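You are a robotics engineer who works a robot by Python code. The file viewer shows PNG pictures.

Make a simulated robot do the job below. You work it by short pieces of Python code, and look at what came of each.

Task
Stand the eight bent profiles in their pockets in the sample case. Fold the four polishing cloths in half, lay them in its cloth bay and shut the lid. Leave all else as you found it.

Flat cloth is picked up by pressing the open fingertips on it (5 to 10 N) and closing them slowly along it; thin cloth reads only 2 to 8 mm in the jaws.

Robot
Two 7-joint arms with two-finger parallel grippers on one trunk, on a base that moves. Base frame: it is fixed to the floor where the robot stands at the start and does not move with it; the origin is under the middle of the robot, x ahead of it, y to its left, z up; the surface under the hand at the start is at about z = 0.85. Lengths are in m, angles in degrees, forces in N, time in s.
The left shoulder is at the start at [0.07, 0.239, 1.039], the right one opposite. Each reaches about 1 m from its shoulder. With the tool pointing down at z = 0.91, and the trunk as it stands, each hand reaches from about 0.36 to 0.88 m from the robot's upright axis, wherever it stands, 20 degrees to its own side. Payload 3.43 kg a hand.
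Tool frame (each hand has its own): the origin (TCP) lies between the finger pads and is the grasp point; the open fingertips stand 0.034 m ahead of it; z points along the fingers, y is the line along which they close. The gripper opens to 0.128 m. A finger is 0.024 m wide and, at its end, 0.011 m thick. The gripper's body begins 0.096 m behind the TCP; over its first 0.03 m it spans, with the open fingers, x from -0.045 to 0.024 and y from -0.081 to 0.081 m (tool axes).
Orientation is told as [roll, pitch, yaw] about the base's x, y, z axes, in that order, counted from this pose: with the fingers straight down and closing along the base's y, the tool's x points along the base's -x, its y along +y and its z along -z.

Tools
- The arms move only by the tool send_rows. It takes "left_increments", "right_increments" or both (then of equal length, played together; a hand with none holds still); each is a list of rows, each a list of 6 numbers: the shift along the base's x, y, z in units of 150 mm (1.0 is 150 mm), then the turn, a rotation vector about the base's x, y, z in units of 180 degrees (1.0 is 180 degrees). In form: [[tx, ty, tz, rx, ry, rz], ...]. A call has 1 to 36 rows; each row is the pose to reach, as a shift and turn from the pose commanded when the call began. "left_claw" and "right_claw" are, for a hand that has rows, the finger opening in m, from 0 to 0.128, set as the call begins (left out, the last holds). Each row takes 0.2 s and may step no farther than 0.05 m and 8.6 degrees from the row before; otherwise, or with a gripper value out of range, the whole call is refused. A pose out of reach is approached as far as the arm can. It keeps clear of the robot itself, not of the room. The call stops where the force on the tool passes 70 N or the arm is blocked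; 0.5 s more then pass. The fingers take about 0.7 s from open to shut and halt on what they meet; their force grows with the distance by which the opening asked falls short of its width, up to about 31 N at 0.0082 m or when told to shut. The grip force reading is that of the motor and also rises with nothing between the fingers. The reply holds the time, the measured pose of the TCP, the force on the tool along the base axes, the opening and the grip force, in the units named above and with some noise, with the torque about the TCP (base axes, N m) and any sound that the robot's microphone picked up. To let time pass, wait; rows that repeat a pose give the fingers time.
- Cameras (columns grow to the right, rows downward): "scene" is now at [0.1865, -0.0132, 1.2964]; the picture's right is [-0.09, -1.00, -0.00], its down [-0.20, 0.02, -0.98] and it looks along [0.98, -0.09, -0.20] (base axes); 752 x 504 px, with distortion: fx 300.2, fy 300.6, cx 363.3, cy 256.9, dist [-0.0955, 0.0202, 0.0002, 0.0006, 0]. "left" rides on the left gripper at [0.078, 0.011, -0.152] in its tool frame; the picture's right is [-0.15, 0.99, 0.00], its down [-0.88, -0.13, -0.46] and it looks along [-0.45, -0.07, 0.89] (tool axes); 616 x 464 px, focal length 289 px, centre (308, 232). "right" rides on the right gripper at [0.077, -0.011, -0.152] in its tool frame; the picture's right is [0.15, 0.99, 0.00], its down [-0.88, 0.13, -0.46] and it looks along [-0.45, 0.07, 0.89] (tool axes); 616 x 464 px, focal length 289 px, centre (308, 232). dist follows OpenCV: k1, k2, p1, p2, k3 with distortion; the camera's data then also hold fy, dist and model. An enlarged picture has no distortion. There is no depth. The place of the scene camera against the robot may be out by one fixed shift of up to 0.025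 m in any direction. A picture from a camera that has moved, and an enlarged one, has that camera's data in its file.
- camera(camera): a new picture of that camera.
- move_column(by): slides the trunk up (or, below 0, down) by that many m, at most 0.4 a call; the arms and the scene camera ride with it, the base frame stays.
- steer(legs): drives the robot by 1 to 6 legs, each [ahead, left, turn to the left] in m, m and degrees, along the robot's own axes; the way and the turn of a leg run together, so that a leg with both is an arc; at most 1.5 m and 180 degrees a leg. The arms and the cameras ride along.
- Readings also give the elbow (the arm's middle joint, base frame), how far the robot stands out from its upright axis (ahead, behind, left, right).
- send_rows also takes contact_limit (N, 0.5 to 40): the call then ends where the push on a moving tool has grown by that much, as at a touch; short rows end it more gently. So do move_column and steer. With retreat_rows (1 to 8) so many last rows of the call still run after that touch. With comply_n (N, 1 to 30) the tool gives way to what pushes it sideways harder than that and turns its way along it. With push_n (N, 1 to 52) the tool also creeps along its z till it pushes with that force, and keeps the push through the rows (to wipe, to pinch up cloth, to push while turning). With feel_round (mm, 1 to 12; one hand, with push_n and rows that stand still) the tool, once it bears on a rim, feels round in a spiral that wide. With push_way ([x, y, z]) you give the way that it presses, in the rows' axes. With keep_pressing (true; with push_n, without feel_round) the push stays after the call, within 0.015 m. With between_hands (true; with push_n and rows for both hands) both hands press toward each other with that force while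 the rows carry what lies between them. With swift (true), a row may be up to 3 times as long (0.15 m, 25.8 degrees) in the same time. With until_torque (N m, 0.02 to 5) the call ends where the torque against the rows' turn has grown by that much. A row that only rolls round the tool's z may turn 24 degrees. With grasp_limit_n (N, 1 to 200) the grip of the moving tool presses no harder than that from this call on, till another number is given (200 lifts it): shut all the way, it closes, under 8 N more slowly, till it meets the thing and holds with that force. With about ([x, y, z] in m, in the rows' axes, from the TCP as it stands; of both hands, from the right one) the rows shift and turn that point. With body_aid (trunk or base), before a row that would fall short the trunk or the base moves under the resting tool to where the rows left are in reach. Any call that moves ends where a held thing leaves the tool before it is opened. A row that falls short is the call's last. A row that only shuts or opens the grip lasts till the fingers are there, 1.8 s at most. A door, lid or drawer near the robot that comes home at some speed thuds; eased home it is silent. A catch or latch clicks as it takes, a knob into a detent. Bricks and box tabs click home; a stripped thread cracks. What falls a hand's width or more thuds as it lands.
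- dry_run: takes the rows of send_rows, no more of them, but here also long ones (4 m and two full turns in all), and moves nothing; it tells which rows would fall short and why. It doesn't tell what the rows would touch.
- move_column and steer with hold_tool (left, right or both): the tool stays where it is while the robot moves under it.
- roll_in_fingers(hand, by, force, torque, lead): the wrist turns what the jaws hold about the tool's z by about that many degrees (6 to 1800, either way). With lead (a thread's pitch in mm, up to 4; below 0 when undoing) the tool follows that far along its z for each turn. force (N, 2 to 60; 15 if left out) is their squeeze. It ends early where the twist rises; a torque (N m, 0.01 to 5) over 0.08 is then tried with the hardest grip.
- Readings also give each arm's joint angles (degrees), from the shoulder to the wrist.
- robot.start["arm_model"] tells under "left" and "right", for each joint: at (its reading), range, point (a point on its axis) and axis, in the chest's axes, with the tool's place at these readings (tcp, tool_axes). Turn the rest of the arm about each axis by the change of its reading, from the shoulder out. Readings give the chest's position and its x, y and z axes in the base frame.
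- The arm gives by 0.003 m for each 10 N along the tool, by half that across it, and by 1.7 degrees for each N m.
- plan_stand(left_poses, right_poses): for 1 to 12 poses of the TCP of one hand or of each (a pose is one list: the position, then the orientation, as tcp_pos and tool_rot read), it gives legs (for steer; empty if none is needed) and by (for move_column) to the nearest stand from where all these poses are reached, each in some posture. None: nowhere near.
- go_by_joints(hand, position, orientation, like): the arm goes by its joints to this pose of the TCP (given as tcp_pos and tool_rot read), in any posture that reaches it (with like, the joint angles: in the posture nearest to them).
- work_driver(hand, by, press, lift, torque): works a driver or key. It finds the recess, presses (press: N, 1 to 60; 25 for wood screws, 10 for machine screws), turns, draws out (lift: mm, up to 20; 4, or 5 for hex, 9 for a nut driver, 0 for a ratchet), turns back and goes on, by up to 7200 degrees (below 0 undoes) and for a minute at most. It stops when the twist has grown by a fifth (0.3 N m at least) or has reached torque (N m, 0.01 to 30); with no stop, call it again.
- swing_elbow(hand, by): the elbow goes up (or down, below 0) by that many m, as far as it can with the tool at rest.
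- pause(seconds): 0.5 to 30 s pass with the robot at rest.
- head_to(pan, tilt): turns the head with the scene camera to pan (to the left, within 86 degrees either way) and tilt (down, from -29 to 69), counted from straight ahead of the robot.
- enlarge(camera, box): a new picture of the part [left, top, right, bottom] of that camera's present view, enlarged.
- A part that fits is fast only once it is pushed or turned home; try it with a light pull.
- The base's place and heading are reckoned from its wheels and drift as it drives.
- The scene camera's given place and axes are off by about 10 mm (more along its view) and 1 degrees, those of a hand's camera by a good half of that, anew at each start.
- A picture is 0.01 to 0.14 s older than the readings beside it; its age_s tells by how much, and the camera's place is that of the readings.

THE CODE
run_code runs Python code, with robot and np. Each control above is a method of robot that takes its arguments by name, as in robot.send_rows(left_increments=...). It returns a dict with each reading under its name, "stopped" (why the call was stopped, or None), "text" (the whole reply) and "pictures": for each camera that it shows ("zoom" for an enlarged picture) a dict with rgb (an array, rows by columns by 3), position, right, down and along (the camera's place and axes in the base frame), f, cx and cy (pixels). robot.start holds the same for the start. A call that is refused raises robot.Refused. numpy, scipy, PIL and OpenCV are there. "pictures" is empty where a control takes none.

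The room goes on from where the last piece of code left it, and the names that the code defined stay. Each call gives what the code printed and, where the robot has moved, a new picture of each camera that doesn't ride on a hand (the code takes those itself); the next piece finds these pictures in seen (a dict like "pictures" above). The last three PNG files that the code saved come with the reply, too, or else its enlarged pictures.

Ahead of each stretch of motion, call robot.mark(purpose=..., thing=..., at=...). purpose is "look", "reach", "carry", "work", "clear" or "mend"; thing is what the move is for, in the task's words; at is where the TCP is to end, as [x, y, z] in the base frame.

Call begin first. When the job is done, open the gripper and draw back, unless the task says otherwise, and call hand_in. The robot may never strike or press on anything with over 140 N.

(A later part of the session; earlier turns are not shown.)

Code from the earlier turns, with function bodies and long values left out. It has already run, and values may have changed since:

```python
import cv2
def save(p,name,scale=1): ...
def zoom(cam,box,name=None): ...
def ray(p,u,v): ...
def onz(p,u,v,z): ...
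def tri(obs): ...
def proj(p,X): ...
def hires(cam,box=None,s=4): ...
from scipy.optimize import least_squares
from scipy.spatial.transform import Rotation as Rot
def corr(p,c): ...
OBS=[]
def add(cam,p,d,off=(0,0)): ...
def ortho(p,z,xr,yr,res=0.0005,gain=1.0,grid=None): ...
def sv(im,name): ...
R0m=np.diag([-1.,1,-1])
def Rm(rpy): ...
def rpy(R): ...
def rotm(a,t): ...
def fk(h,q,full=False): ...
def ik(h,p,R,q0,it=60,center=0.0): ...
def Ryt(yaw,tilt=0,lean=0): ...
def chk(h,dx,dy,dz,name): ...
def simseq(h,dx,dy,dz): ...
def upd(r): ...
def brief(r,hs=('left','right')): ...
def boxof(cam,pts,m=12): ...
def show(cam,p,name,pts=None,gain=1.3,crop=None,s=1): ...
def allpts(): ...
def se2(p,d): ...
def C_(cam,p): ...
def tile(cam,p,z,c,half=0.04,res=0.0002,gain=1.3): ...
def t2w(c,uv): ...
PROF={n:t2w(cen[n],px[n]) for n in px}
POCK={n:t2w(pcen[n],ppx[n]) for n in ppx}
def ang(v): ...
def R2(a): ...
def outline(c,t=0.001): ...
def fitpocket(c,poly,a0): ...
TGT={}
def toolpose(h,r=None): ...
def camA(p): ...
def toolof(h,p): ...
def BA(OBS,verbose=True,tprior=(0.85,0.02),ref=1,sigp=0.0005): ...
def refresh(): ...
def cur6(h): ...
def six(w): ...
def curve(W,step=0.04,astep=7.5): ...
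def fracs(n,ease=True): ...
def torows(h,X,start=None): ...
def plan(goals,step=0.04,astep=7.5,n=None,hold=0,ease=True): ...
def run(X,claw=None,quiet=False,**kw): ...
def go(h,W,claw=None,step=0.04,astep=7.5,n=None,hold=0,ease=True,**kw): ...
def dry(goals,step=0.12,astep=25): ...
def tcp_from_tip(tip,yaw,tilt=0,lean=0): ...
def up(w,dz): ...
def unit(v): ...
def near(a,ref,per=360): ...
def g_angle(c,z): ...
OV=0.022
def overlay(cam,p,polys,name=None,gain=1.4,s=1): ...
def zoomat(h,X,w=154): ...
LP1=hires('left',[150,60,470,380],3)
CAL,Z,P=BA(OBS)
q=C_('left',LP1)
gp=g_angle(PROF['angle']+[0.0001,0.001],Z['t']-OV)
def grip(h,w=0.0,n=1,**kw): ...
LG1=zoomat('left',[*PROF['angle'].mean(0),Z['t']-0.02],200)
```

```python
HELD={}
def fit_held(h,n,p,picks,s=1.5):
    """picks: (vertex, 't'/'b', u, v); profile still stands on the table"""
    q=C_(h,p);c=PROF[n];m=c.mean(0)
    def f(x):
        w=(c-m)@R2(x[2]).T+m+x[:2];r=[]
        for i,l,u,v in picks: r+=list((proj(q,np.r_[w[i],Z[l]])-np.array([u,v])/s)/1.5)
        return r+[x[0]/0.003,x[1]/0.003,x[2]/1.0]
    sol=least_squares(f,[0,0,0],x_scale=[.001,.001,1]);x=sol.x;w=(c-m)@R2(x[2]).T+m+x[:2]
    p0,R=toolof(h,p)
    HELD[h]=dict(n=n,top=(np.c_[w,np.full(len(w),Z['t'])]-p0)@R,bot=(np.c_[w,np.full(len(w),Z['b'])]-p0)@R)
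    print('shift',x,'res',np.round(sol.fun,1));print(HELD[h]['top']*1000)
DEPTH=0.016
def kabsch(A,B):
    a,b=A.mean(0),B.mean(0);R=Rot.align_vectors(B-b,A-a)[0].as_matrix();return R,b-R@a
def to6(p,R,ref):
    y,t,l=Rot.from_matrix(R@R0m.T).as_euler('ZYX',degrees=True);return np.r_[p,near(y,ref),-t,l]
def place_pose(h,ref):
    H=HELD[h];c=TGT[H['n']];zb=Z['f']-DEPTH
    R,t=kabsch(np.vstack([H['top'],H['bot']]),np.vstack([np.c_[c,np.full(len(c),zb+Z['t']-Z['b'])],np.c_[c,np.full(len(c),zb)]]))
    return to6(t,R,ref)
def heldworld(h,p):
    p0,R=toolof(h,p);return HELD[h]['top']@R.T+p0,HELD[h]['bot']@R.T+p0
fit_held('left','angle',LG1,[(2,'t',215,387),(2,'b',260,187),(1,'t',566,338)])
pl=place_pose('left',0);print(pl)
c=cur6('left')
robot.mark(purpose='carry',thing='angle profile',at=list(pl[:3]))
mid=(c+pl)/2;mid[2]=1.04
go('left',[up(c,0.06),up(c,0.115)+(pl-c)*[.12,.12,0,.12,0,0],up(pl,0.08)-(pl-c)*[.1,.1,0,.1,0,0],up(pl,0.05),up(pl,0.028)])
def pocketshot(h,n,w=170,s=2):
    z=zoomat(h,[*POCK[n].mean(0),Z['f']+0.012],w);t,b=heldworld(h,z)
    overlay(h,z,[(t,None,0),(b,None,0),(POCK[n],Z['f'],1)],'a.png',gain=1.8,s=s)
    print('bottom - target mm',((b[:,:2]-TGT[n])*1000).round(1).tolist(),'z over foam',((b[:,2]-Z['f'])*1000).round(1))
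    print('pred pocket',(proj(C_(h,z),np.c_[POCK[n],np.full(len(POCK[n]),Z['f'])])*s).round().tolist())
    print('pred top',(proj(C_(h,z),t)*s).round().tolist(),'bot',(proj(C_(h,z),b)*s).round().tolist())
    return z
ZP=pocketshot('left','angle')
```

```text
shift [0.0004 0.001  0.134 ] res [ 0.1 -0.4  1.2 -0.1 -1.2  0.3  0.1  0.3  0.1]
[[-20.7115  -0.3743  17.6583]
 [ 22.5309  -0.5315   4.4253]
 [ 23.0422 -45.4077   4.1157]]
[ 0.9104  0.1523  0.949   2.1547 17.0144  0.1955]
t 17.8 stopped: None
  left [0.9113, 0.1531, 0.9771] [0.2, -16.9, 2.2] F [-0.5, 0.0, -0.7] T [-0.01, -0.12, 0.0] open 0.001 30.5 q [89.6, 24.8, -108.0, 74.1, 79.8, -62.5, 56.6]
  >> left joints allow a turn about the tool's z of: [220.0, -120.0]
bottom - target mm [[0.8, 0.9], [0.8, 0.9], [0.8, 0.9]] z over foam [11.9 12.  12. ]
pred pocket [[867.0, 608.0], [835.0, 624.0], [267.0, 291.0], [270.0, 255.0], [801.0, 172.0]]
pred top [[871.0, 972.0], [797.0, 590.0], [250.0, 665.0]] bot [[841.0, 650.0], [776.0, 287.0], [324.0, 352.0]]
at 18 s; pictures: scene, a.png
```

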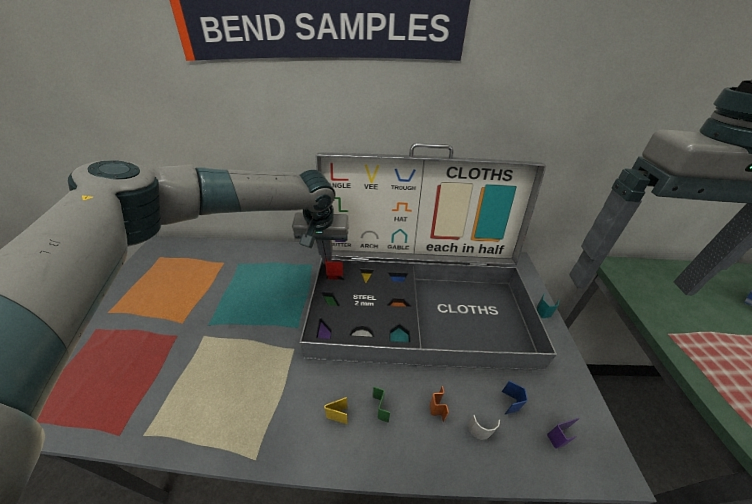

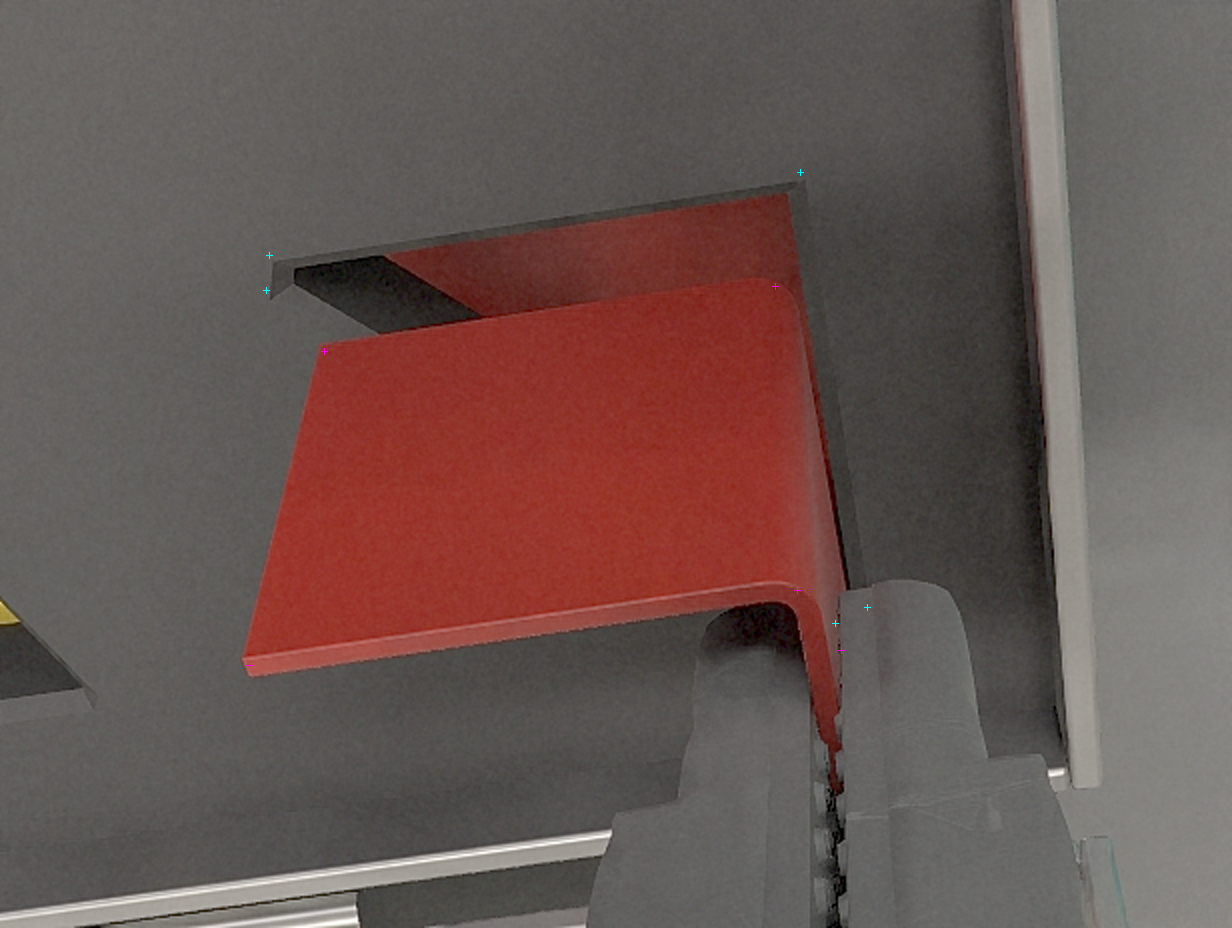

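```python
def insert(h,target,extra=0.002,lim=6):
    c=cur6(h);X=[]
    dz=c[2]-target[2];zs=[]
    z=c[2]
    while z>target[2]-extra+1e-6:
        z=max(z-(0.005 if z>target[2]+0.006 else 0.0015),target[2]-extra);zs.append(z)
    for i,z in enumerate(zs):
        x=c+(target-c)*min(1,(i+1)/2);x[2]=z;X.append(x)
    r=run({h:np.array(X)},contact_limit=lim)
    print('z - planned floor mm',round((r[h+'_tcp_pos'][2]-target[2])*1000,1));return r
tg=pl+[0.0008,0.0004,0,0,0,0]
insert('left',tg);
```

```text
t 19.8 stopped: None
  left [0.9112, 0.1525, 0.9478] [0.2, -16.9, 2.2] F [-0.4, 0.8, 1.0] T [-0.06, -0.09, -0.01] open 0.001 31.0 q [87.6, 23.9, -109.4, 72.4, 78.8, -59.9, 57.0]
  >> left joints allow a turn about the tool's z of: [230.0, -120.0]
z - planned floor mm -1.2
at 20 s; pictures: scene
```

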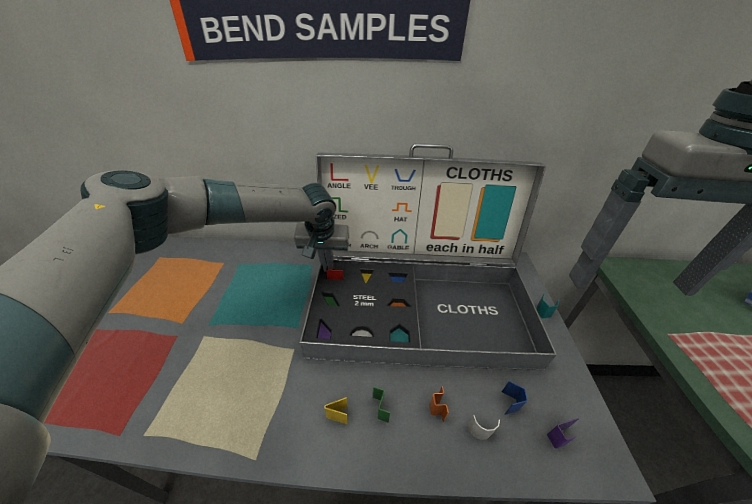

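```python
DEPTH=0.017
def g_vee(c,z): d=unit(c[0]-c[1]);return tcp_from_tip([*(c[0]-d*0.005),z],ang(d),20)
gp=g_vee(PROF['vee'],Z['t']-OV);print(gp)
c=cur6('left')
robot.mark(purpose='clear',thing='angle profile',at=list(up(c,0.05)[:3]))
grip('left',0.014)
ZA=zoomat('left',[*POCK['angle'].mean(0),Z['f']+0.012],170);overlay('left',ZA,[],'b.png',gain=1.8)
robot.mark(purpose='reach',thing='vee profile',at=list(gp[:3]))
pre=up(gp,0.045)
go('left',[up(c,0.045),up(c,0.07)+(pre-c)*[.15,.15,0,.15,0,0],up(gp,0.11)-(pre-c)*[.15,.15,0,.1,0,0],pre])
def preshot(h,n,w=170,s=2,dz=0):
    z=zoomat(h,[*PROF[n].mean(0),Z['t']-0.015],w)
    overlay(h,z,[(PROF[n],Z[k],0) for k in 'tb'],'a.png',s=s)
    for k in 'tb': print('pred',k,(proj(C_(h,z),np.c_[PROF[n],np.full(len(PROF[n]),Z[k])])*s).round().tolist())
    return z
ZQ=preshot('left','vee',s=1.5)
```

```text
[  0.5517   0.0661   0.907  -61.9542  20.       0.    ]
t 20.6 stopped: None
  left [0.9113, 0.1525, 0.9466] [0.2, -16.8, 2.2] F [-0.4, 0.2, 0.4] T [-0.04, -0.07, 0.0] open 0.014 0.1 q [87.5, 23.9, -109.4, 72.3, 78.8, -59.8, 56.9]
  >> left joints allow a turn about the tool's z of: [230.0, -120.0]
t 23.7 stopped: None
  left [0.5511, 0.0663, 0.9522] [0.0, -20.1, -61.9] F [0.0, 0.1, 0.3] T [0.0, 0.0, -0.02] open 0.014 0.1 q [86.6, 37.5, -115.6, 137.2, 51.5, -59.4, 48.1]
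  >> left joints allow a turn about the tool's z of: [250.0, -170.0]
pred t [[556.0, 583.0], [507.0, 307.0], [493.0, 290.0], [469.0, 298.0], [318.0, 553.0]]
pred b [[538.0, 390.0], [494.0, 128.0], [482.0, 112.0], [462.0, 120.0], [332.0, 359.0]]
at 24 s; pictures: scene, b.png, a.png
```

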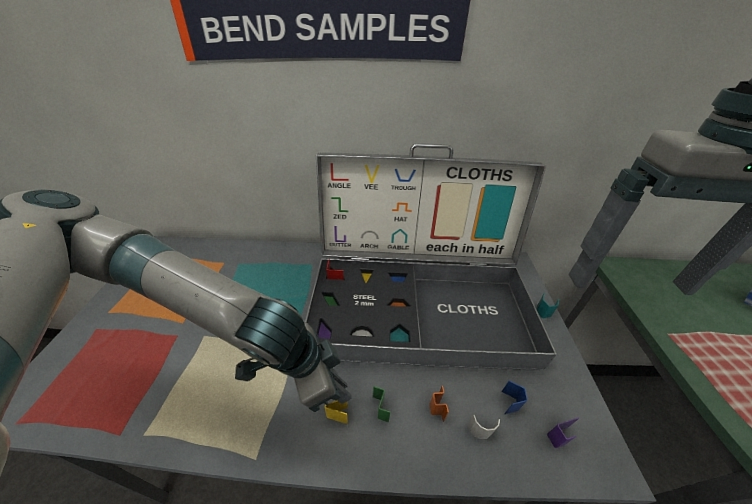

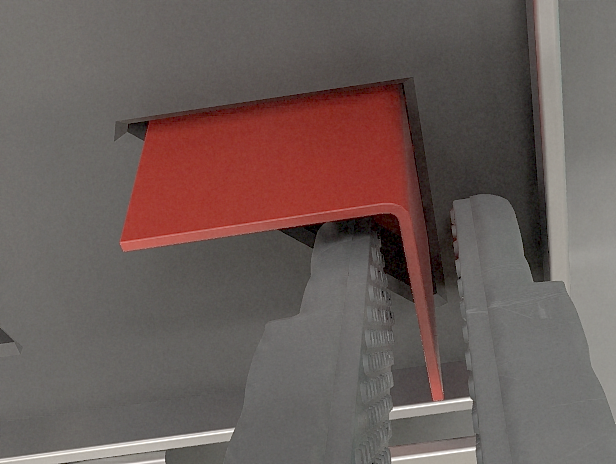

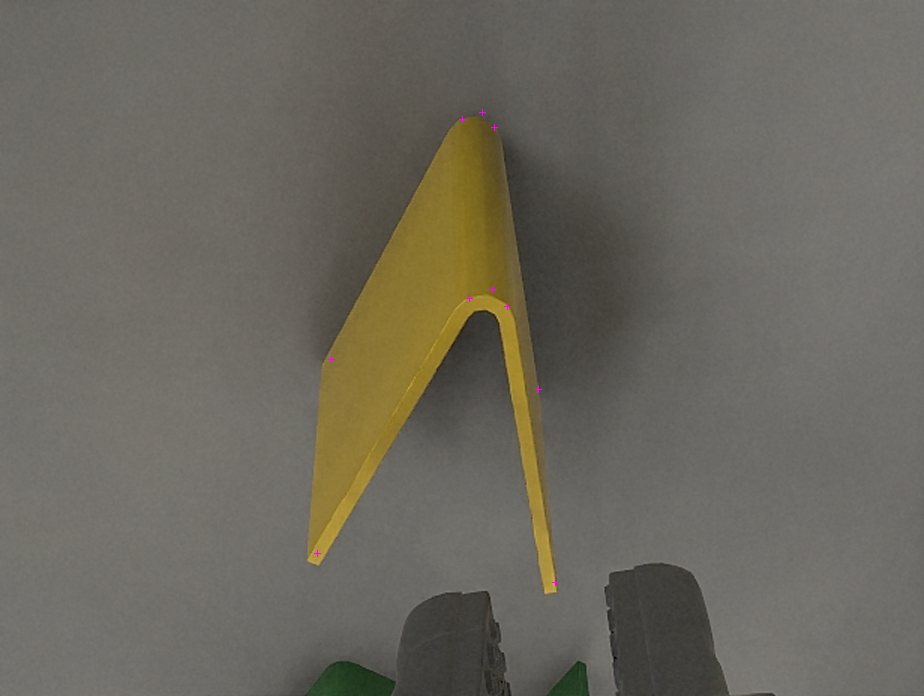

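```python
def refit(h,n,p,picks,s=1.5):
    q=C_(h,p);c=PROF[n];m=c.mean(0)
    def f(x):
        w=(c-m)@R2(x[2]).T+m+x[:2];r=[]
        for i,l,u,v in picks: r+=list((proj(q,np.r_[w[i],Z[l]])-np.array([u,v])/s)/1.5)
        return r+[x[0]/0.005,x[1]/0.005,x[2]/1.5]
    sol=least_squares(f,[0,0,0],x_scale=[.001,.001,1]);x=sol.x;PROF[n]=(c-m)@R2(x[2]).T+m+x[:2]
    print('shift',x,'res',np.round(sol.fun,1))
refit('left','vee',ZQ,[(0,'t',550,593),(4,'t',313,563),(2,'t',487,301),(4,'b',327,368)])
gp=g_vee(PROF['vee'],Z['t']-OV);print(gp)
go('left',[gp],n=4)
grip('left',0.0)
ZG=preshot('left','vee',s=1.5)
```

```text
shift [-0.0002 -0.0018 -0.081 ] res [-0.1 -0.5 -0.1 -0.3 -0.1  0.5  0.3 -0.  -0.  -0.4 -0.1]
[  0.5515   0.0643   0.907  -62.0352  20.       0.    ]
t 24.9 stopped: None
  left [0.5512, 0.0643, 0.9075] [0.0, -20.1, -61.8] F [-0.2, 0.2, 0.0] T [-0.02, -0.06, 0.0] open 0.014 0.2 q [80.9, 36.7, -116.9, 133.6, 45.8, -58.3, 47.8]
  >> left joints allow a turn about the tool's z of: [250.0, -180.0]
t 25.4 stopped: None
  left [0.5512, 0.0641, 0.9072] [0.0, -20.0, -62.3] F [-0.3, 1.0, 1.7] T [-0.02, -0.05, -0.01] open 0.001 30.9 q [81.0, 36.6, -117.0, 133.4, 46.0, -58.1, 47.2]
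  >> left joints allow a turn about the tool's z of: [250.0, -180.0]
pred t [[572.0, 604.0], [515.0, 320.0], [498.0, 303.0], [470.0, 312.0], [294.0, 578.0]]
pred b [[549.0, 349.0], [499.0, 74.0], [484.0, 57.0], [461.0, 66.0], [314.0, 321.0]]
at 25 s; pictures: scene, a.png
```

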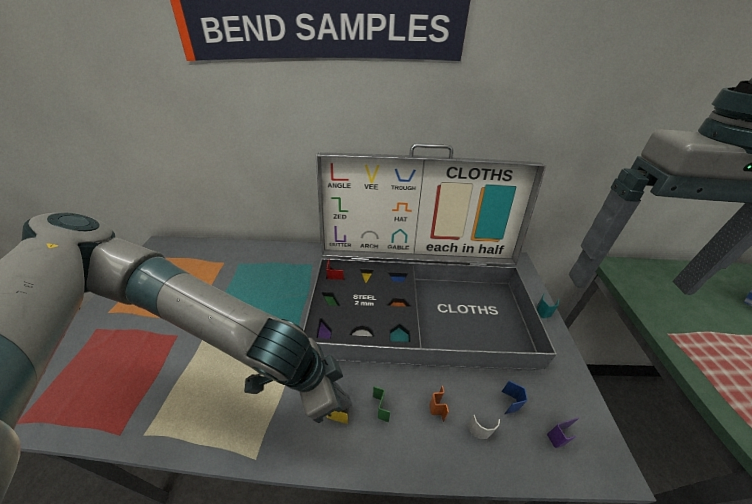

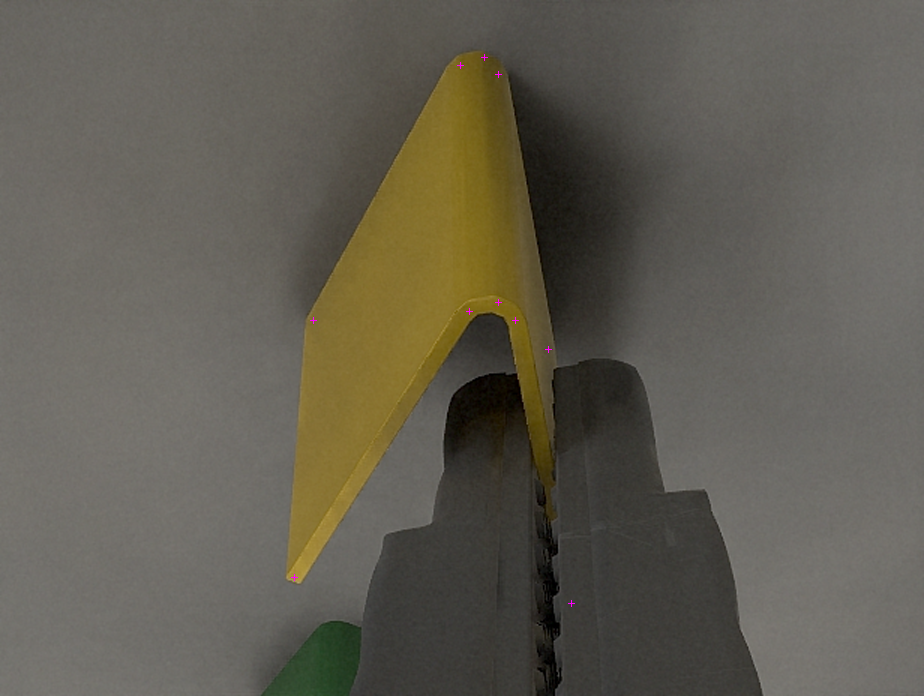

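```python
cy=np.radians(ang(P['FL']-P['FR'])-90);EU=np.array([np.cos(cy),np.sin(cy)]);EV=np.array([-np.sin(cy),np.cos(cy)])
C0=P['FR'].copy();UB=float((P['BL']+P['BR'])/2@EU-C0@EU);VL=float((P['FL']-C0)@EV)
print(np.degrees(cy),C0,UB,VL)
def handpts(w,h='left',op=0.02):
    R=Ryt(*w[3:]);pts=[]
    for x in(-0.045,0.024):
        for y in(-0.081,0.081):
            for z in(-0.096,-0.15):pts.append([x,y,z])
    for a in np.arange(0,6.28,0.785):
        for z in(-0.18,-0.236,-0.28):pts.append([0.055*np.cos(a),0.055*np.sin(a),z])
    for x in(0.06,0.1):
        for y in(-0.035,0.035):
            for z in(-0.135,-0.18):pts.append([x,y,z])
    for x in(-0.012,0.012):
        for s in(-1,1):pts+=[[x,s*(op/2+0.011),0.034],[x,s*(op/2+0.025),-0.096]]
    return np.array(pts)@R.T+w[:3]
def lidclear(w,op=0.02):
    p=handpts(six(w),op=op);u=(p[:,:2]-C0)@EU;v=(p[:,:2]-C0)@EV;m=(v>-0.01)&(v<VL+0.01)&(p[:,2]<1.24)
    return round(float(UB-u[m].max()),3) if m.any() else 1
fit_held('left','vee',ZG,[(4,'t',294,581),(4,'b',312,322),(2,'t',497,304)])
pl=place_pose('left',0);print(pl,lidclear(pl),lidclear(up(pl,0.08)))
```

```text
1.9688529144686413 [ 0.6857 -0.4093] 0.2940503809088607 0.582394283975942
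shift [-0.     -0.0003  0.0672] res [-0.2 -0.6  0.4  0.1 -0.1  0.3 -0.  -0.1  0.1]
[[-12.4604  -0.0411  15.0983]
 [ 28.8772  -0.3258   0.0818]
 [ 31.2461  -1.687   -0.7771]
 [ 30.6473  -4.7224  -0.5558]
 [ -2.047  -31.9328  11.3551]]
[ 0.9209  0.0541  0.9471 20.9371 19.9648 -0.0713] 0.008 0.008
at 25 s; pictures: none, as the robot has not moved
```

```python
def carry(h,pl,thing,zc=0.115):
    c=cur6(h);d=pl-c;d[2]=0
    robot.mark(purpose='carry',thing=thing,at=list(map(float,pl[:3])))
    return go(h,[up(c,0.058),up(c,zc)+d*[.12,.12,0,.1,0,0],up(pl,0.082)-d*[.12,.12,0,.1,0,0],up(pl,0.052),up(pl,0.028)])
carry('left',pl,'vee profile')
ZP=pocketshot('left','vee',s=1.5)
```

```text
t 29.3 stopped: None
  left [0.9213, 0.0531, 0.9745] [0.1, -20.2, 21.0] F [-0.3, 0.5, -0.4] T [-0.09, -0.05, -0.03] open 0.001 30.6 q [87.6, 11.0, -105.8, 65.7, 73.7, -70.0, 82.0]
  >> left joints allow a turn about the tool's z of: [250.0, -90.0]
bottom - target mm [[0.6, -0.8], [0.6, -0.9], [0.6, -0.9], [0.6, -0.9], [0.7, -0.8]] z over foam [10.5 10.3 10.3 10.3 10.3]
pred pocket [[579.0, 492.0], [285.0, 455.0], [482.0, 88.0], [522.0, 96.0]]
pred top [[570.0, 768.0], [513.0, 487.0], [496.0, 470.0], [468.0, 479.0], [295.0, 742.0]] bot [[547.0, 515.0], [497.0, 243.0], [483.0, 226.0], [460.0, 234.0], [314.0, 487.0]]
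at 29 s; pictures: scene, a.png
```

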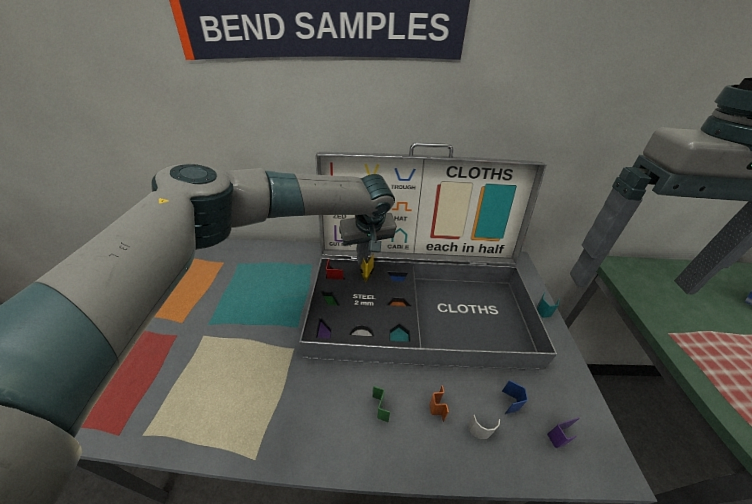

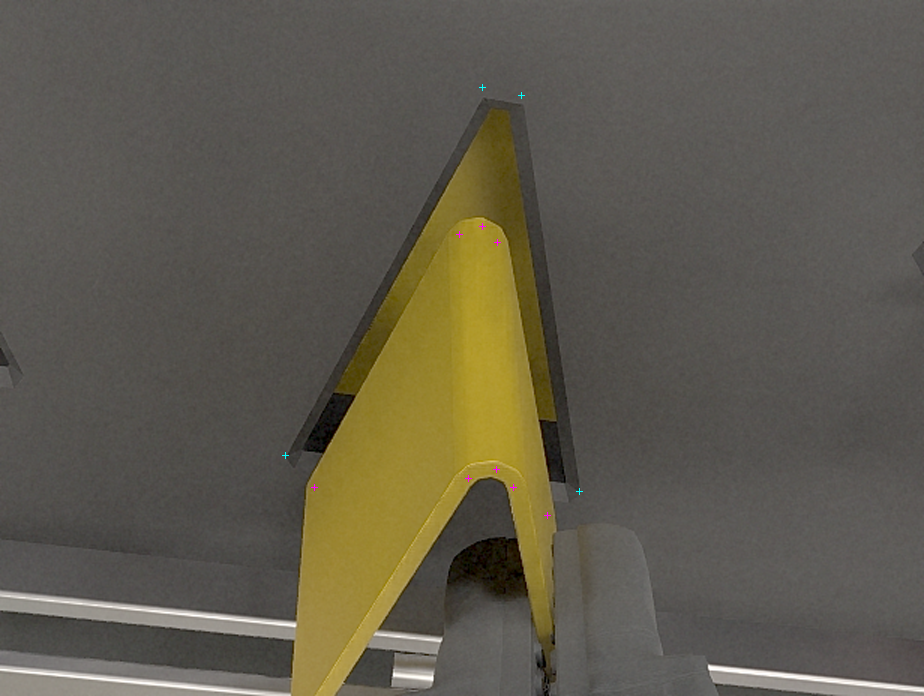

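```python
def pocketshift(h,n,p,picks,s=1.5):
    q=C_(h,p);d=np.array([onz(q,u/s,v/s,Z['f'])[:2]-POCK[n][i] for i,u,v in picks]);print('pocket shift mm',(d*1000).round(1).tolist());return np.r_[d.mean(0),0,0,0,0]
tg=pl+pocketshift('left','vee',ZP,[(2,485,98),(3,524,105),(1,289,463),(0,580,500)])
insert('left',tg);
```

```text
pocket shift mm [[1.2, 0.6], [1.1, 0.5], [1.3, 0.7], [1.5, 0.5]]
t 31.4 stopped: None
  left [0.9224, 0.0548, 0.9471] [-0.4, -20.2, 21.2] F [0.6, 0.8, 2.9] T [-0.09, -0.05, -0.02] open 0.001 30.9 q [85.0, 10.7, -105.9, 63.9, 72.0, -68.0, 81.7]
  >> left joints allow a turn about the tool's z of: [250.0, -140.0]
z - planned floor mm -0.0
at 31 s; pictures: scene
```

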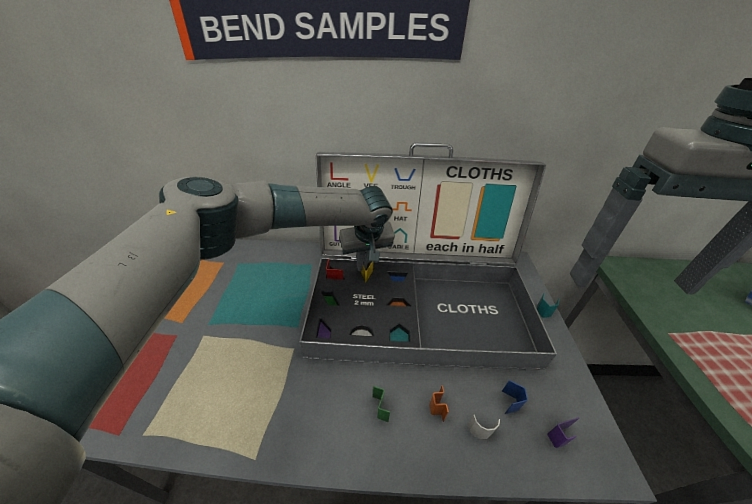

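```python
def g_zed(c,z): d=unit(c[1]-c[2]);return tcp_from_tip([*(c[1]+c[2])/2,z],ang(d),0)
def release_and_reach(h,thing,gp,nxt,op,op2=None,prez=0.045):
    c=cur6(h);n=HELD[h]['n']
    robot.mark(purpose='clear',thing=thing,at=list(map(float,up(c,0.05)[:3])))
    grip(h,op)
    ZA=zoomat(h,[*POCK[n].mean(0),Z['f']+0.012],170);overlay(h,ZA,[],'b.png',gain=1.8)
    robot.mark(purpose='reach',thing=nxt,at=list(map(float,gp[:3])))
    pre=up(gp,prez);d=pre-c;d[2]=0
    if op2 is None:
        return go(h,[up(c,0.042),up(c,0.07)+d*[.15,.15,0,.12,.12,0],up(gp,0.11)-d*[.15,.15,0,.1,.1,0],pre])
    X=plan({h:[up(c,0.042),up(c,0.07)+d*[.15,.15,0,.12,.12,0],up(gp,0.11)-d*[.15,.15,0,.1,.1,0],pre]})[h]
    k=int(np.argmax(X[:,2]>c[2]+0.035))+1
    run({h:X[:k]},quiet=True);return run({h:X[k:]},{h:op2})
gp=g_zed(PROF['zed'],Z['t']-OV);print(gp)
release_and_reach('left','vee profile',gp,'zed profile',0.014)
ZQ=preshot('left','zed',s=1.5)
```

```text
[  0.5631  -0.0195   0.909  -12.9532   0.       0.    ]
t 32.1 stopped: None
  left [0.9224, 0.0553, 0.9449] [-0.3, -20.1, 21.2] F [-0.4, 0.1, 0.1] T [-0.04, -0.07, -0.01] open 0.014 0.1 q [84.9, 10.7, -105.9, 63.8, 71.9, -68.0, 81.7]
  >> left joints allow a turn about the tool's z of: [250.0, -140.0]
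t 35.2 stopped: None
  left [0.5623, -0.0194, 0.9545] [-0.2, 0.2, -13.0] F [0.3, -0.5, 0.0] T [0.09, 0.06, 0.02] open 0.014 0.0 q [85.8, 15.7, -106.5, 119.6, 77.4, -76.6, 93.0]
  >> left joints allow a turn about the tool's z of: [270.0, -80.0]
pred t [[640.0, 491.0], [483.0, 509.0], [442.0, 250.0], [273.0, 271.0]]
pred b [[610.0, 376.0], [477.0, 392.0], [443.0, 169.0], [303.0, 187.0]]
at 35 s; pictures: scene, b.png, a.png
```

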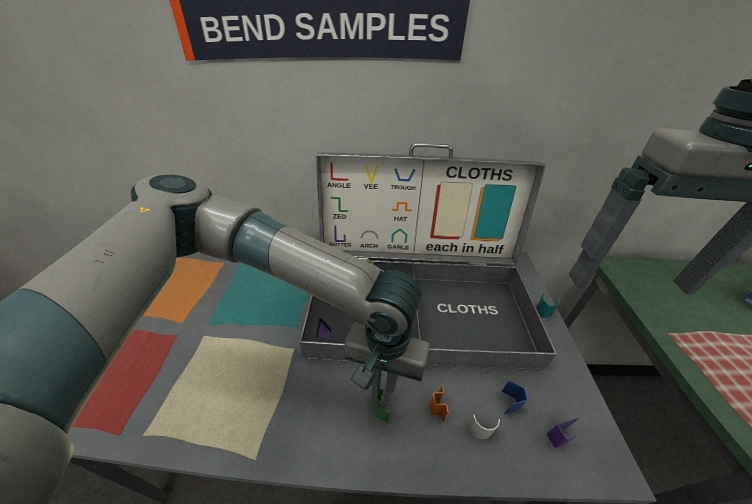

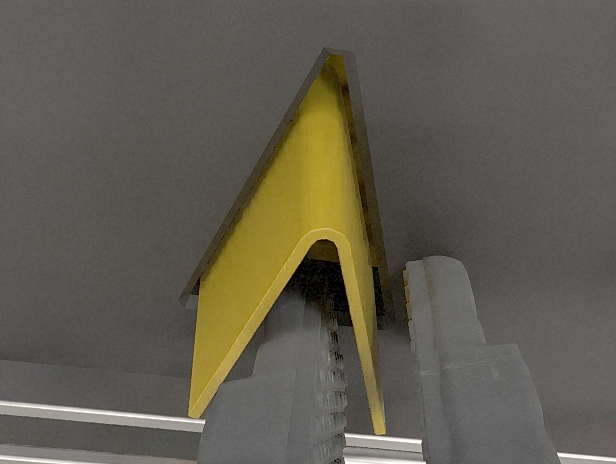

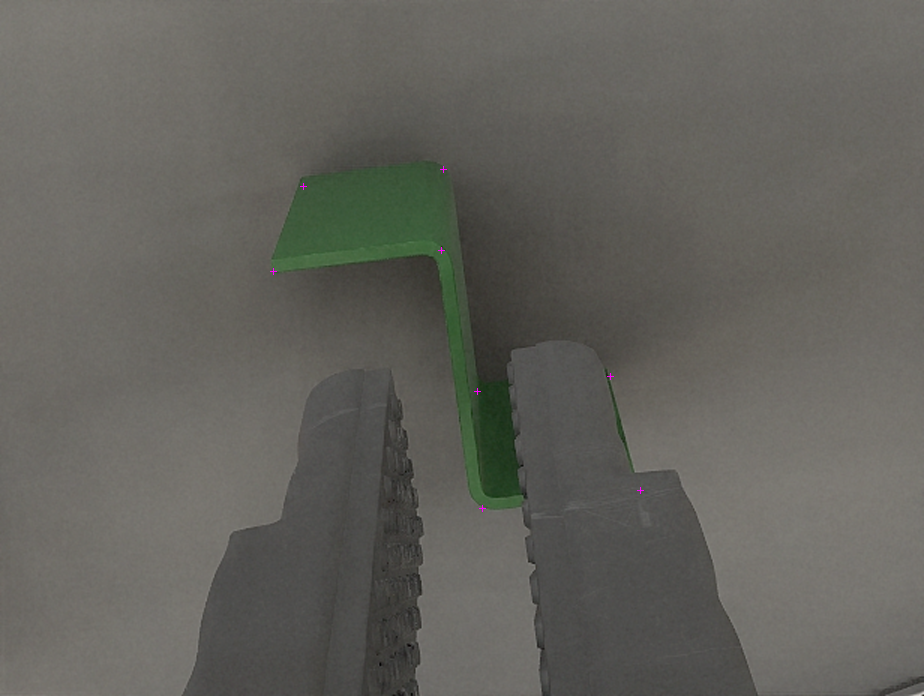

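```python
refit('left','zed',ZQ,[(3,'t',273,266),(2,'t',442,246),(1,'t',477,505),(3,'b',302,183)])
gp=g_zed(PROF['zed'],Z['t']-OV);print(gp)
go('left',[gp],n=4)
grip('left',0.0)
ZG=preshot('left','zed',s=1.5)
```

```text
shift [-0.0006 -0.0001 -0.7557] res [-0.4 -0.3 -0.4  0.2  0.7  0.6  0.1 -0.5 -0.1 -0.  -0.5]
[  0.5625  -0.0196   0.909  -13.7089   0.       0.    ]
t 36.5 stopped: None
  left [0.5628, -0.0194, 0.9088] [0.1, -0.1, -13.8] F [-0.1, -0.1, 0.4] T [0.02, -0.04, 0.02] open 0.014 0.1 q [82.5, 14.8, -110.2, 116.9, 72.6, -74.1, 92.1]
  >> left joints allow a turn about the tool's z of: [270.0, -100.0]
t 37.0 stopped: None
  left [0.5627, -0.0193, 0.9087] [0.2, 0.0, -13.8] F [-0.3, 0.0, 0.3] T [0.0, -0.03, 0.02] open 0.001 30.9 q [82.5, 14.8, -110.2, 116.9, 72.7, -74.1, 92.0]
  >> left joints allow a turn about the tool's z of: [270.0, -100.0]
pred t [[682.0, 522.0], [491.0, 544.0], [440.0, 240.0], [232.0, 266.0]]
pred b [[638.0, 360.0], [482.0, 378.0], [441.0, 122.0], [275.0, 143.0]]
at 37 s; pictures: scene, a.png
```

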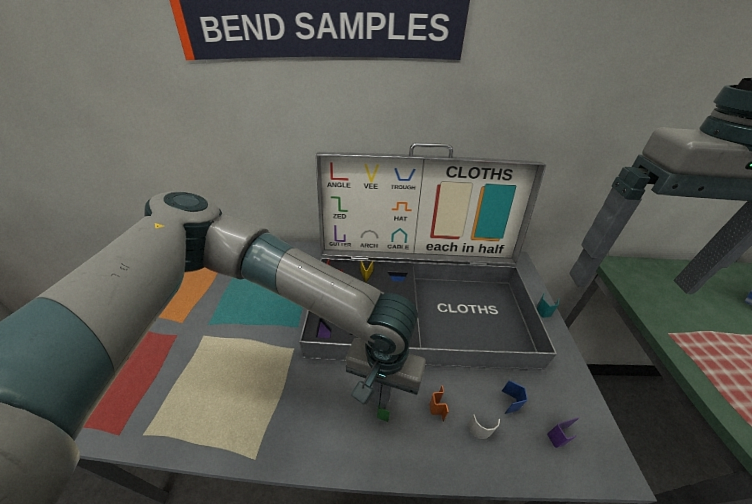

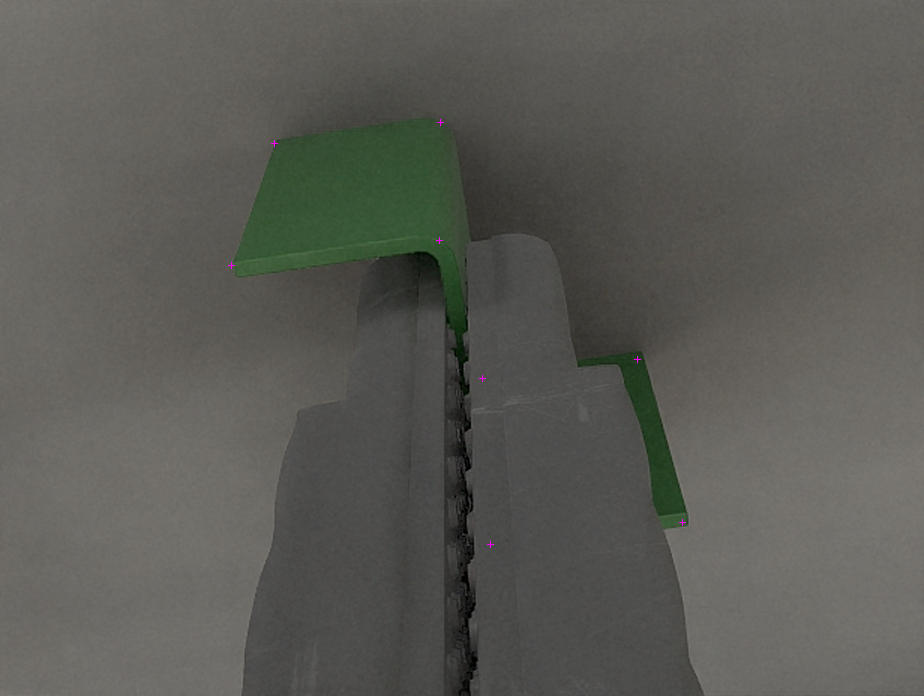

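```python
fit_held('left','zed',ZG,[(3,'t',235,270),(0,'t',687,519),(3,'b',277,146),(0,'b',641,357)])
pl=place_pose('left',0);print(pl,lidclear(pl))
carry('left',pl,'zed profile')
ZP=pocketshot('left','zed',s=1.5)
```

```text
shift [0.0002 0.0004 0.7285] res [-0.4 -0.5  0.3  0.5 -0.3 -0.   0.5  0.4  0.1  0.1  0.7]
[[-19.9028  23.9654  11.6842]
 [-19.664    0.3902  11.6309]
 [ 20.0432  -0.2108  11.6801]
 [ 20.2801 -23.7834  11.6268]]
[ 0.8145  0.1288  0.9488  2.461  -0.073   0.1303] 0.091
t 40.5 stopped: None
  left [0.8148, 0.1289, 0.977] [-0.1, 0.0, 2.5] F [-0.2, -0.1, -0.3] T [0.02, -0.04, 0.02] open 0.001 31.6 q [88.1, 26.3, -102.9, 81.4, 90.2, -75.9, 57.8]
  >> left joints allow a turn about the tool's z of: [230.0, -110.0]
bottom - target mm [[0.4, -0.3], [0.4, -0.3], [0.4, -0.3], [0.4, -0.3]] z over foam [11.  11.1 11.1 11.2]
pred pocket [[665.0, 444.0], [472.0, 471.0], [248.0, 214.0], [252.0, 197.0], [459.0, 167.0], [671.0, 430.0]]
pred top [[688.0, 618.0], [496.0, 642.0], [442.0, 338.0], [234.0, 367.0]] bot [[642.0, 456.0], [487.0, 476.0], [442.0, 220.0], [276.0, 244.0]]
at 41 s; pictures: scene, a.png
```

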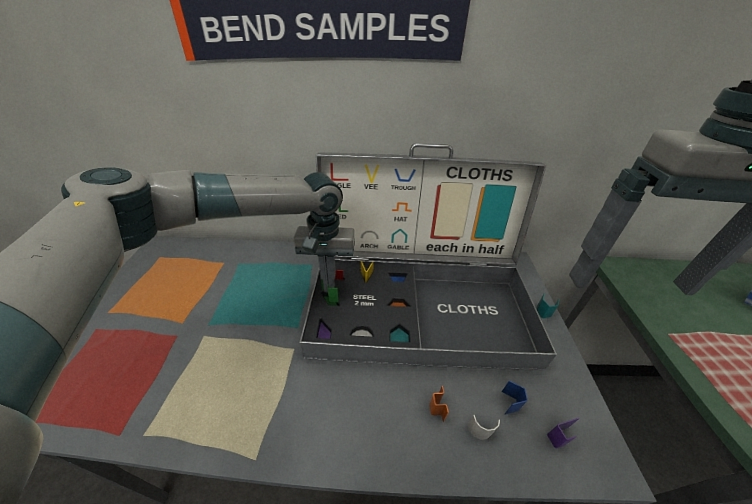

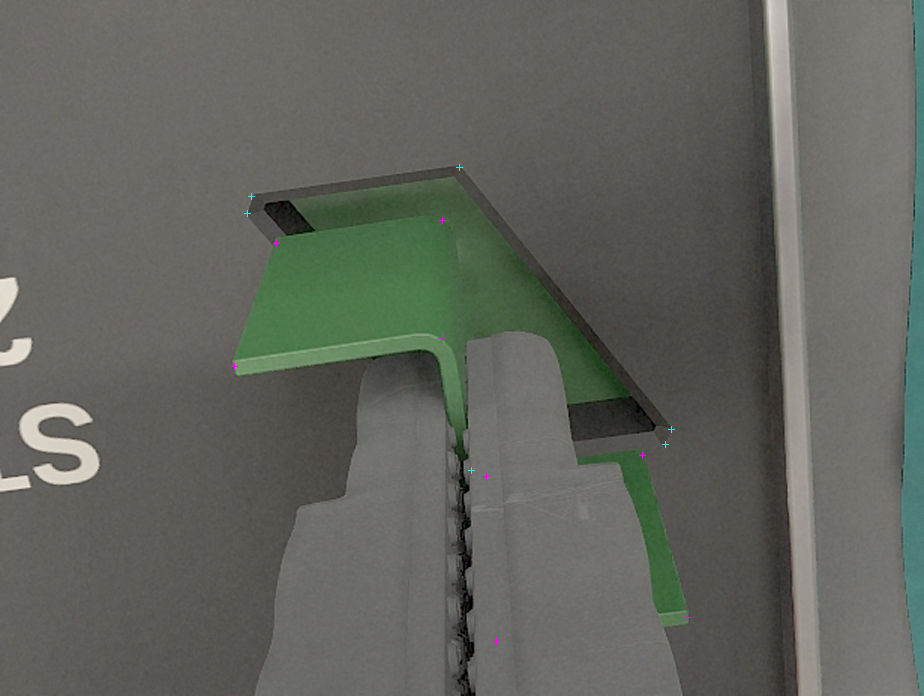

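```python
tg=pl+pocketshift('left','zed',ZP,[(3,252,196),(4,460,166),(5,671,428)])
insert('left',tg,extra=0.0012)
def g_tr(c,z,t=-25): d=unit(c[3]-c[2]);return tcp_from_tip([*(c[2]+d*0.028),z],ang(d)-180,t)
for t in(-20,-25,-30):
    w=g_tr(TGT['trough'],0.9155,t);print(t,w,lidclear(w))
gp=g_tr(PROF['trough'],Z['t']-0.021,-25);w=g_tr(TGT['trough'],0.9165,-25);print(gp)
park=np.array([0.62,0.42,1.15,-90,0,0])
c=cur6('left')
dry({'left':[up(c,0.06),park],'right':[up(gp,0.12),up(gp,0.045)]})
```

```text
pocket shift mm [[-0.1, 0.0], [-0.2, 0.1], [-0.3, 0.0]]
t 42.5 stopped: None
  left [0.8142, 0.1283, 0.9487] [0.4, 0.1, 2.5] F [-0.6, -0.2, 0.7] T [0.04, 0.0, 0.0] open 0.001 31.3 q [85.7, 25.4, -103.4, 79.8, 88.5, -74.6, 57.6]
  >> left joints allow a turn about the tool's z of: [220.0, -110.0]
z - planned floor mm -0.1
-20 [   0.9152   -0.028     0.9474 -156.1965  -20.        0.    ] -0.006
-25 [   0.9127   -0.0291    0.9463 -156.1965  -25.        0.    ] 0.01
-30 [   0.9103   -0.0302    0.9449 -156.1965  -30.        0.    ] 0.023
[  0.5787  -0.3061   0.9069 -72.9786 -25.       0.    ]
5 rows: every row is in reach
at 42 s; pictures: scene
```

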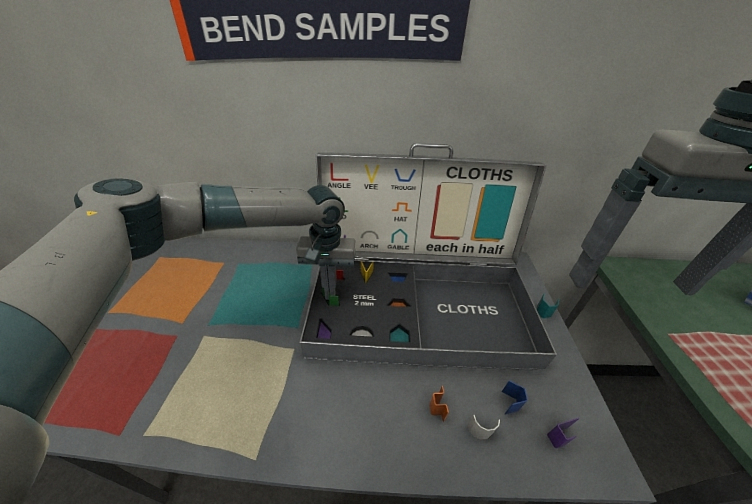

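```python
robot.mark(purpose='clear',thing='zed profile',at=list(map(float,park[:3])))
grip('left',0.014)
ZA=zoomat('left',[*POCK['zed'].mean(0),Z['f']+0.012],170);overlay('left',ZA,[],'b.png',gain=1.8)
c=cur6('left')
robot.mark(purpose='reach',thing='trough profile',at=list(map(float,gp[:3])))
run(plan({'left':[up(c,0.05),up(c,0.11)+[-0.02,0.03,0,-8,0,0],park],'right':[up(gp,0.13)+[0,0,0,10,3,0],up(gp,0.045)]}),{'right':0.016})
ZQ=preshot('right','trough',s=1.5)
```

```text
t 43.0 stopped: None
  left [0.8147, 0.1275, 0.9476] [0.5, 0.2, 2.5] F [0.0, 0.0, 0.5] T [0.0, -0.01, 0.02] open 0.014 0.0 q [85.6, 25.3, -103.4, 79.6, 88.5, -74.6, 57.5]
  >> left joints allow a turn about the tool's z of: [220.0, -110.0]
t 47.5 stopped: None
  left [0.6196, 0.4209, 1.1502] [-0.3, -0.3, -90.0] F [-0.1, -0.4, 0.0] T [0.07, -0.04, -0.01] open 0.014 0.1 q [105.4, 73.7, -96.8, 115.5, 97.6, -95.3, -48.1]
  right [0.5777, -0.3047, 0.9527] [0.0, 24.8, -73.1] F [1.1, 0.3, -0.1] T [-0.06, 0.22, 0.05] open 0.0158 0.0 q [94.8, 64.4, -121.7, 118.9, -77.8, 51.3, -63.4]
  >> left joints allow a turn about the tool's z of: [120.0, -220.0]
  >> right joints allow a turn about the tool's z of: [240.0, -110.0]
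pred t [[678.0, 350.0], [501.0, 492.0], [346.0, 408.0], [374.0, 178.0]]
pred b [[617.0, 333.0], [470.0, 450.0], [342.0, 380.0], [366.0, 191.0]]
at 47 s; pictures: scene, b.png, a.png
```

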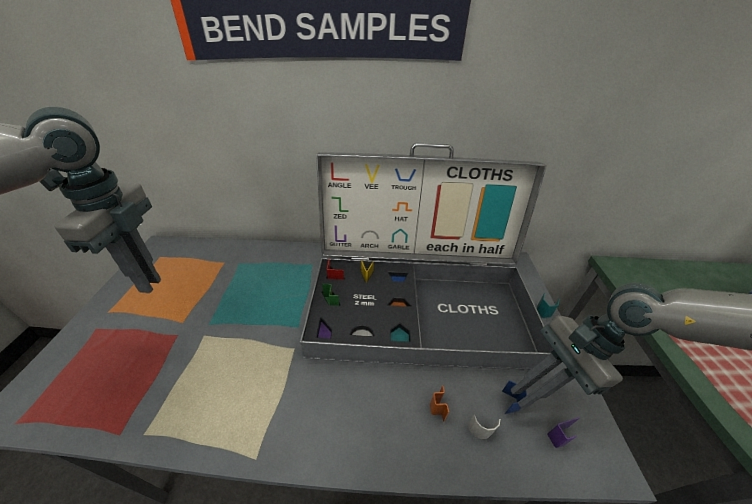

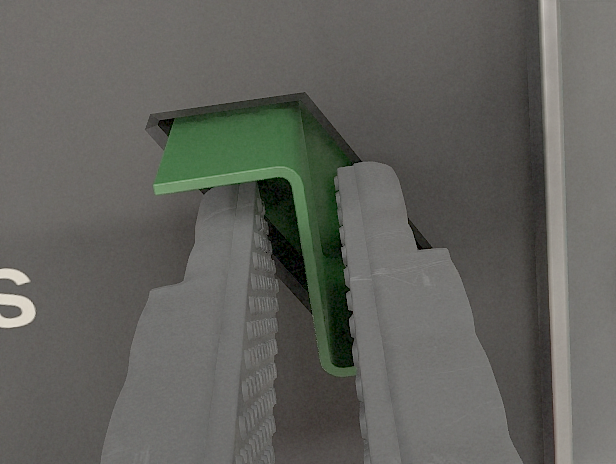

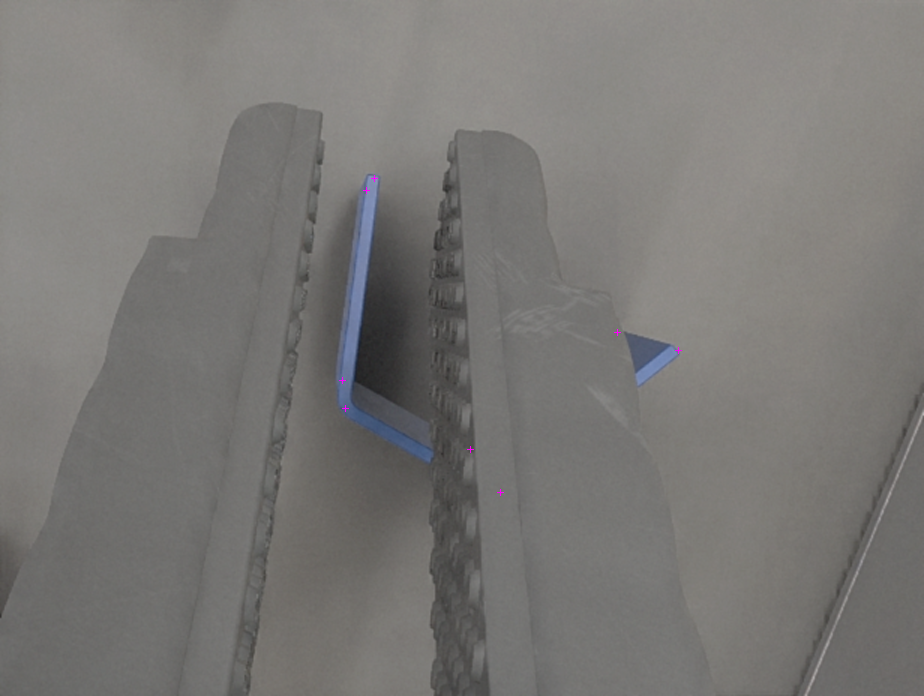

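```python
refit('right','trough',ZQ,[(3,'t',374,175),(2,'t',346,407),(0,'t',676,348)])
gp=g_tr(PROF['trough'],Z['t']-0.021,-25);print(gp)
go('right',[gp],n=4)
grip('right',0.0)
ZG=preshot('right','trough',s=1.5)
```

```text
shift [-0.0002  0.0003  0.0261] res [-0.2  0.5 -0.5 -0.5  0.7 -0.  -0.   0.1  0. ]
[  0.5785  -0.3058   0.9069 -72.9525 -25.       0.    ]
t 48.7 stopped: None
  right [0.5782, -0.3063, 0.9073] [-0.1, 25.4, -73.1] F [1.5, -0.2, 0.2] T [0.0, 0.27, 0.08] open 0.0158 0.1 q [88.9, 62.7, -122.0, 115.1, -79.3, 47.0, -66.2]
  >> right joints allow a turn about the tool's z of: [240.0, -100.0]
t 49.2 stopped: None
  right [0.5782, -0.3063, 0.9072] [-0.2, 25.4, -72.7] F [1.0, -0.1, 0.5] T [-0.07, 0.23, 0.05] open 0.001 30.9 q [88.9, 62.5, -121.9, 115.0, -79.0, 47.3, -66.7]
  >> right joints allow a turn about the tool's z of: [240.0, -100.0]
pred t [[730.0, 353.0], [508.0, 527.0], [317.0, 421.0], [355.0, 136.0]]
pred b [[640.0, 332.0], [464.0, 470.0], [313.0, 386.0], [343.0, 161.0]]
at 49 s; pictures: scene, a.png
```

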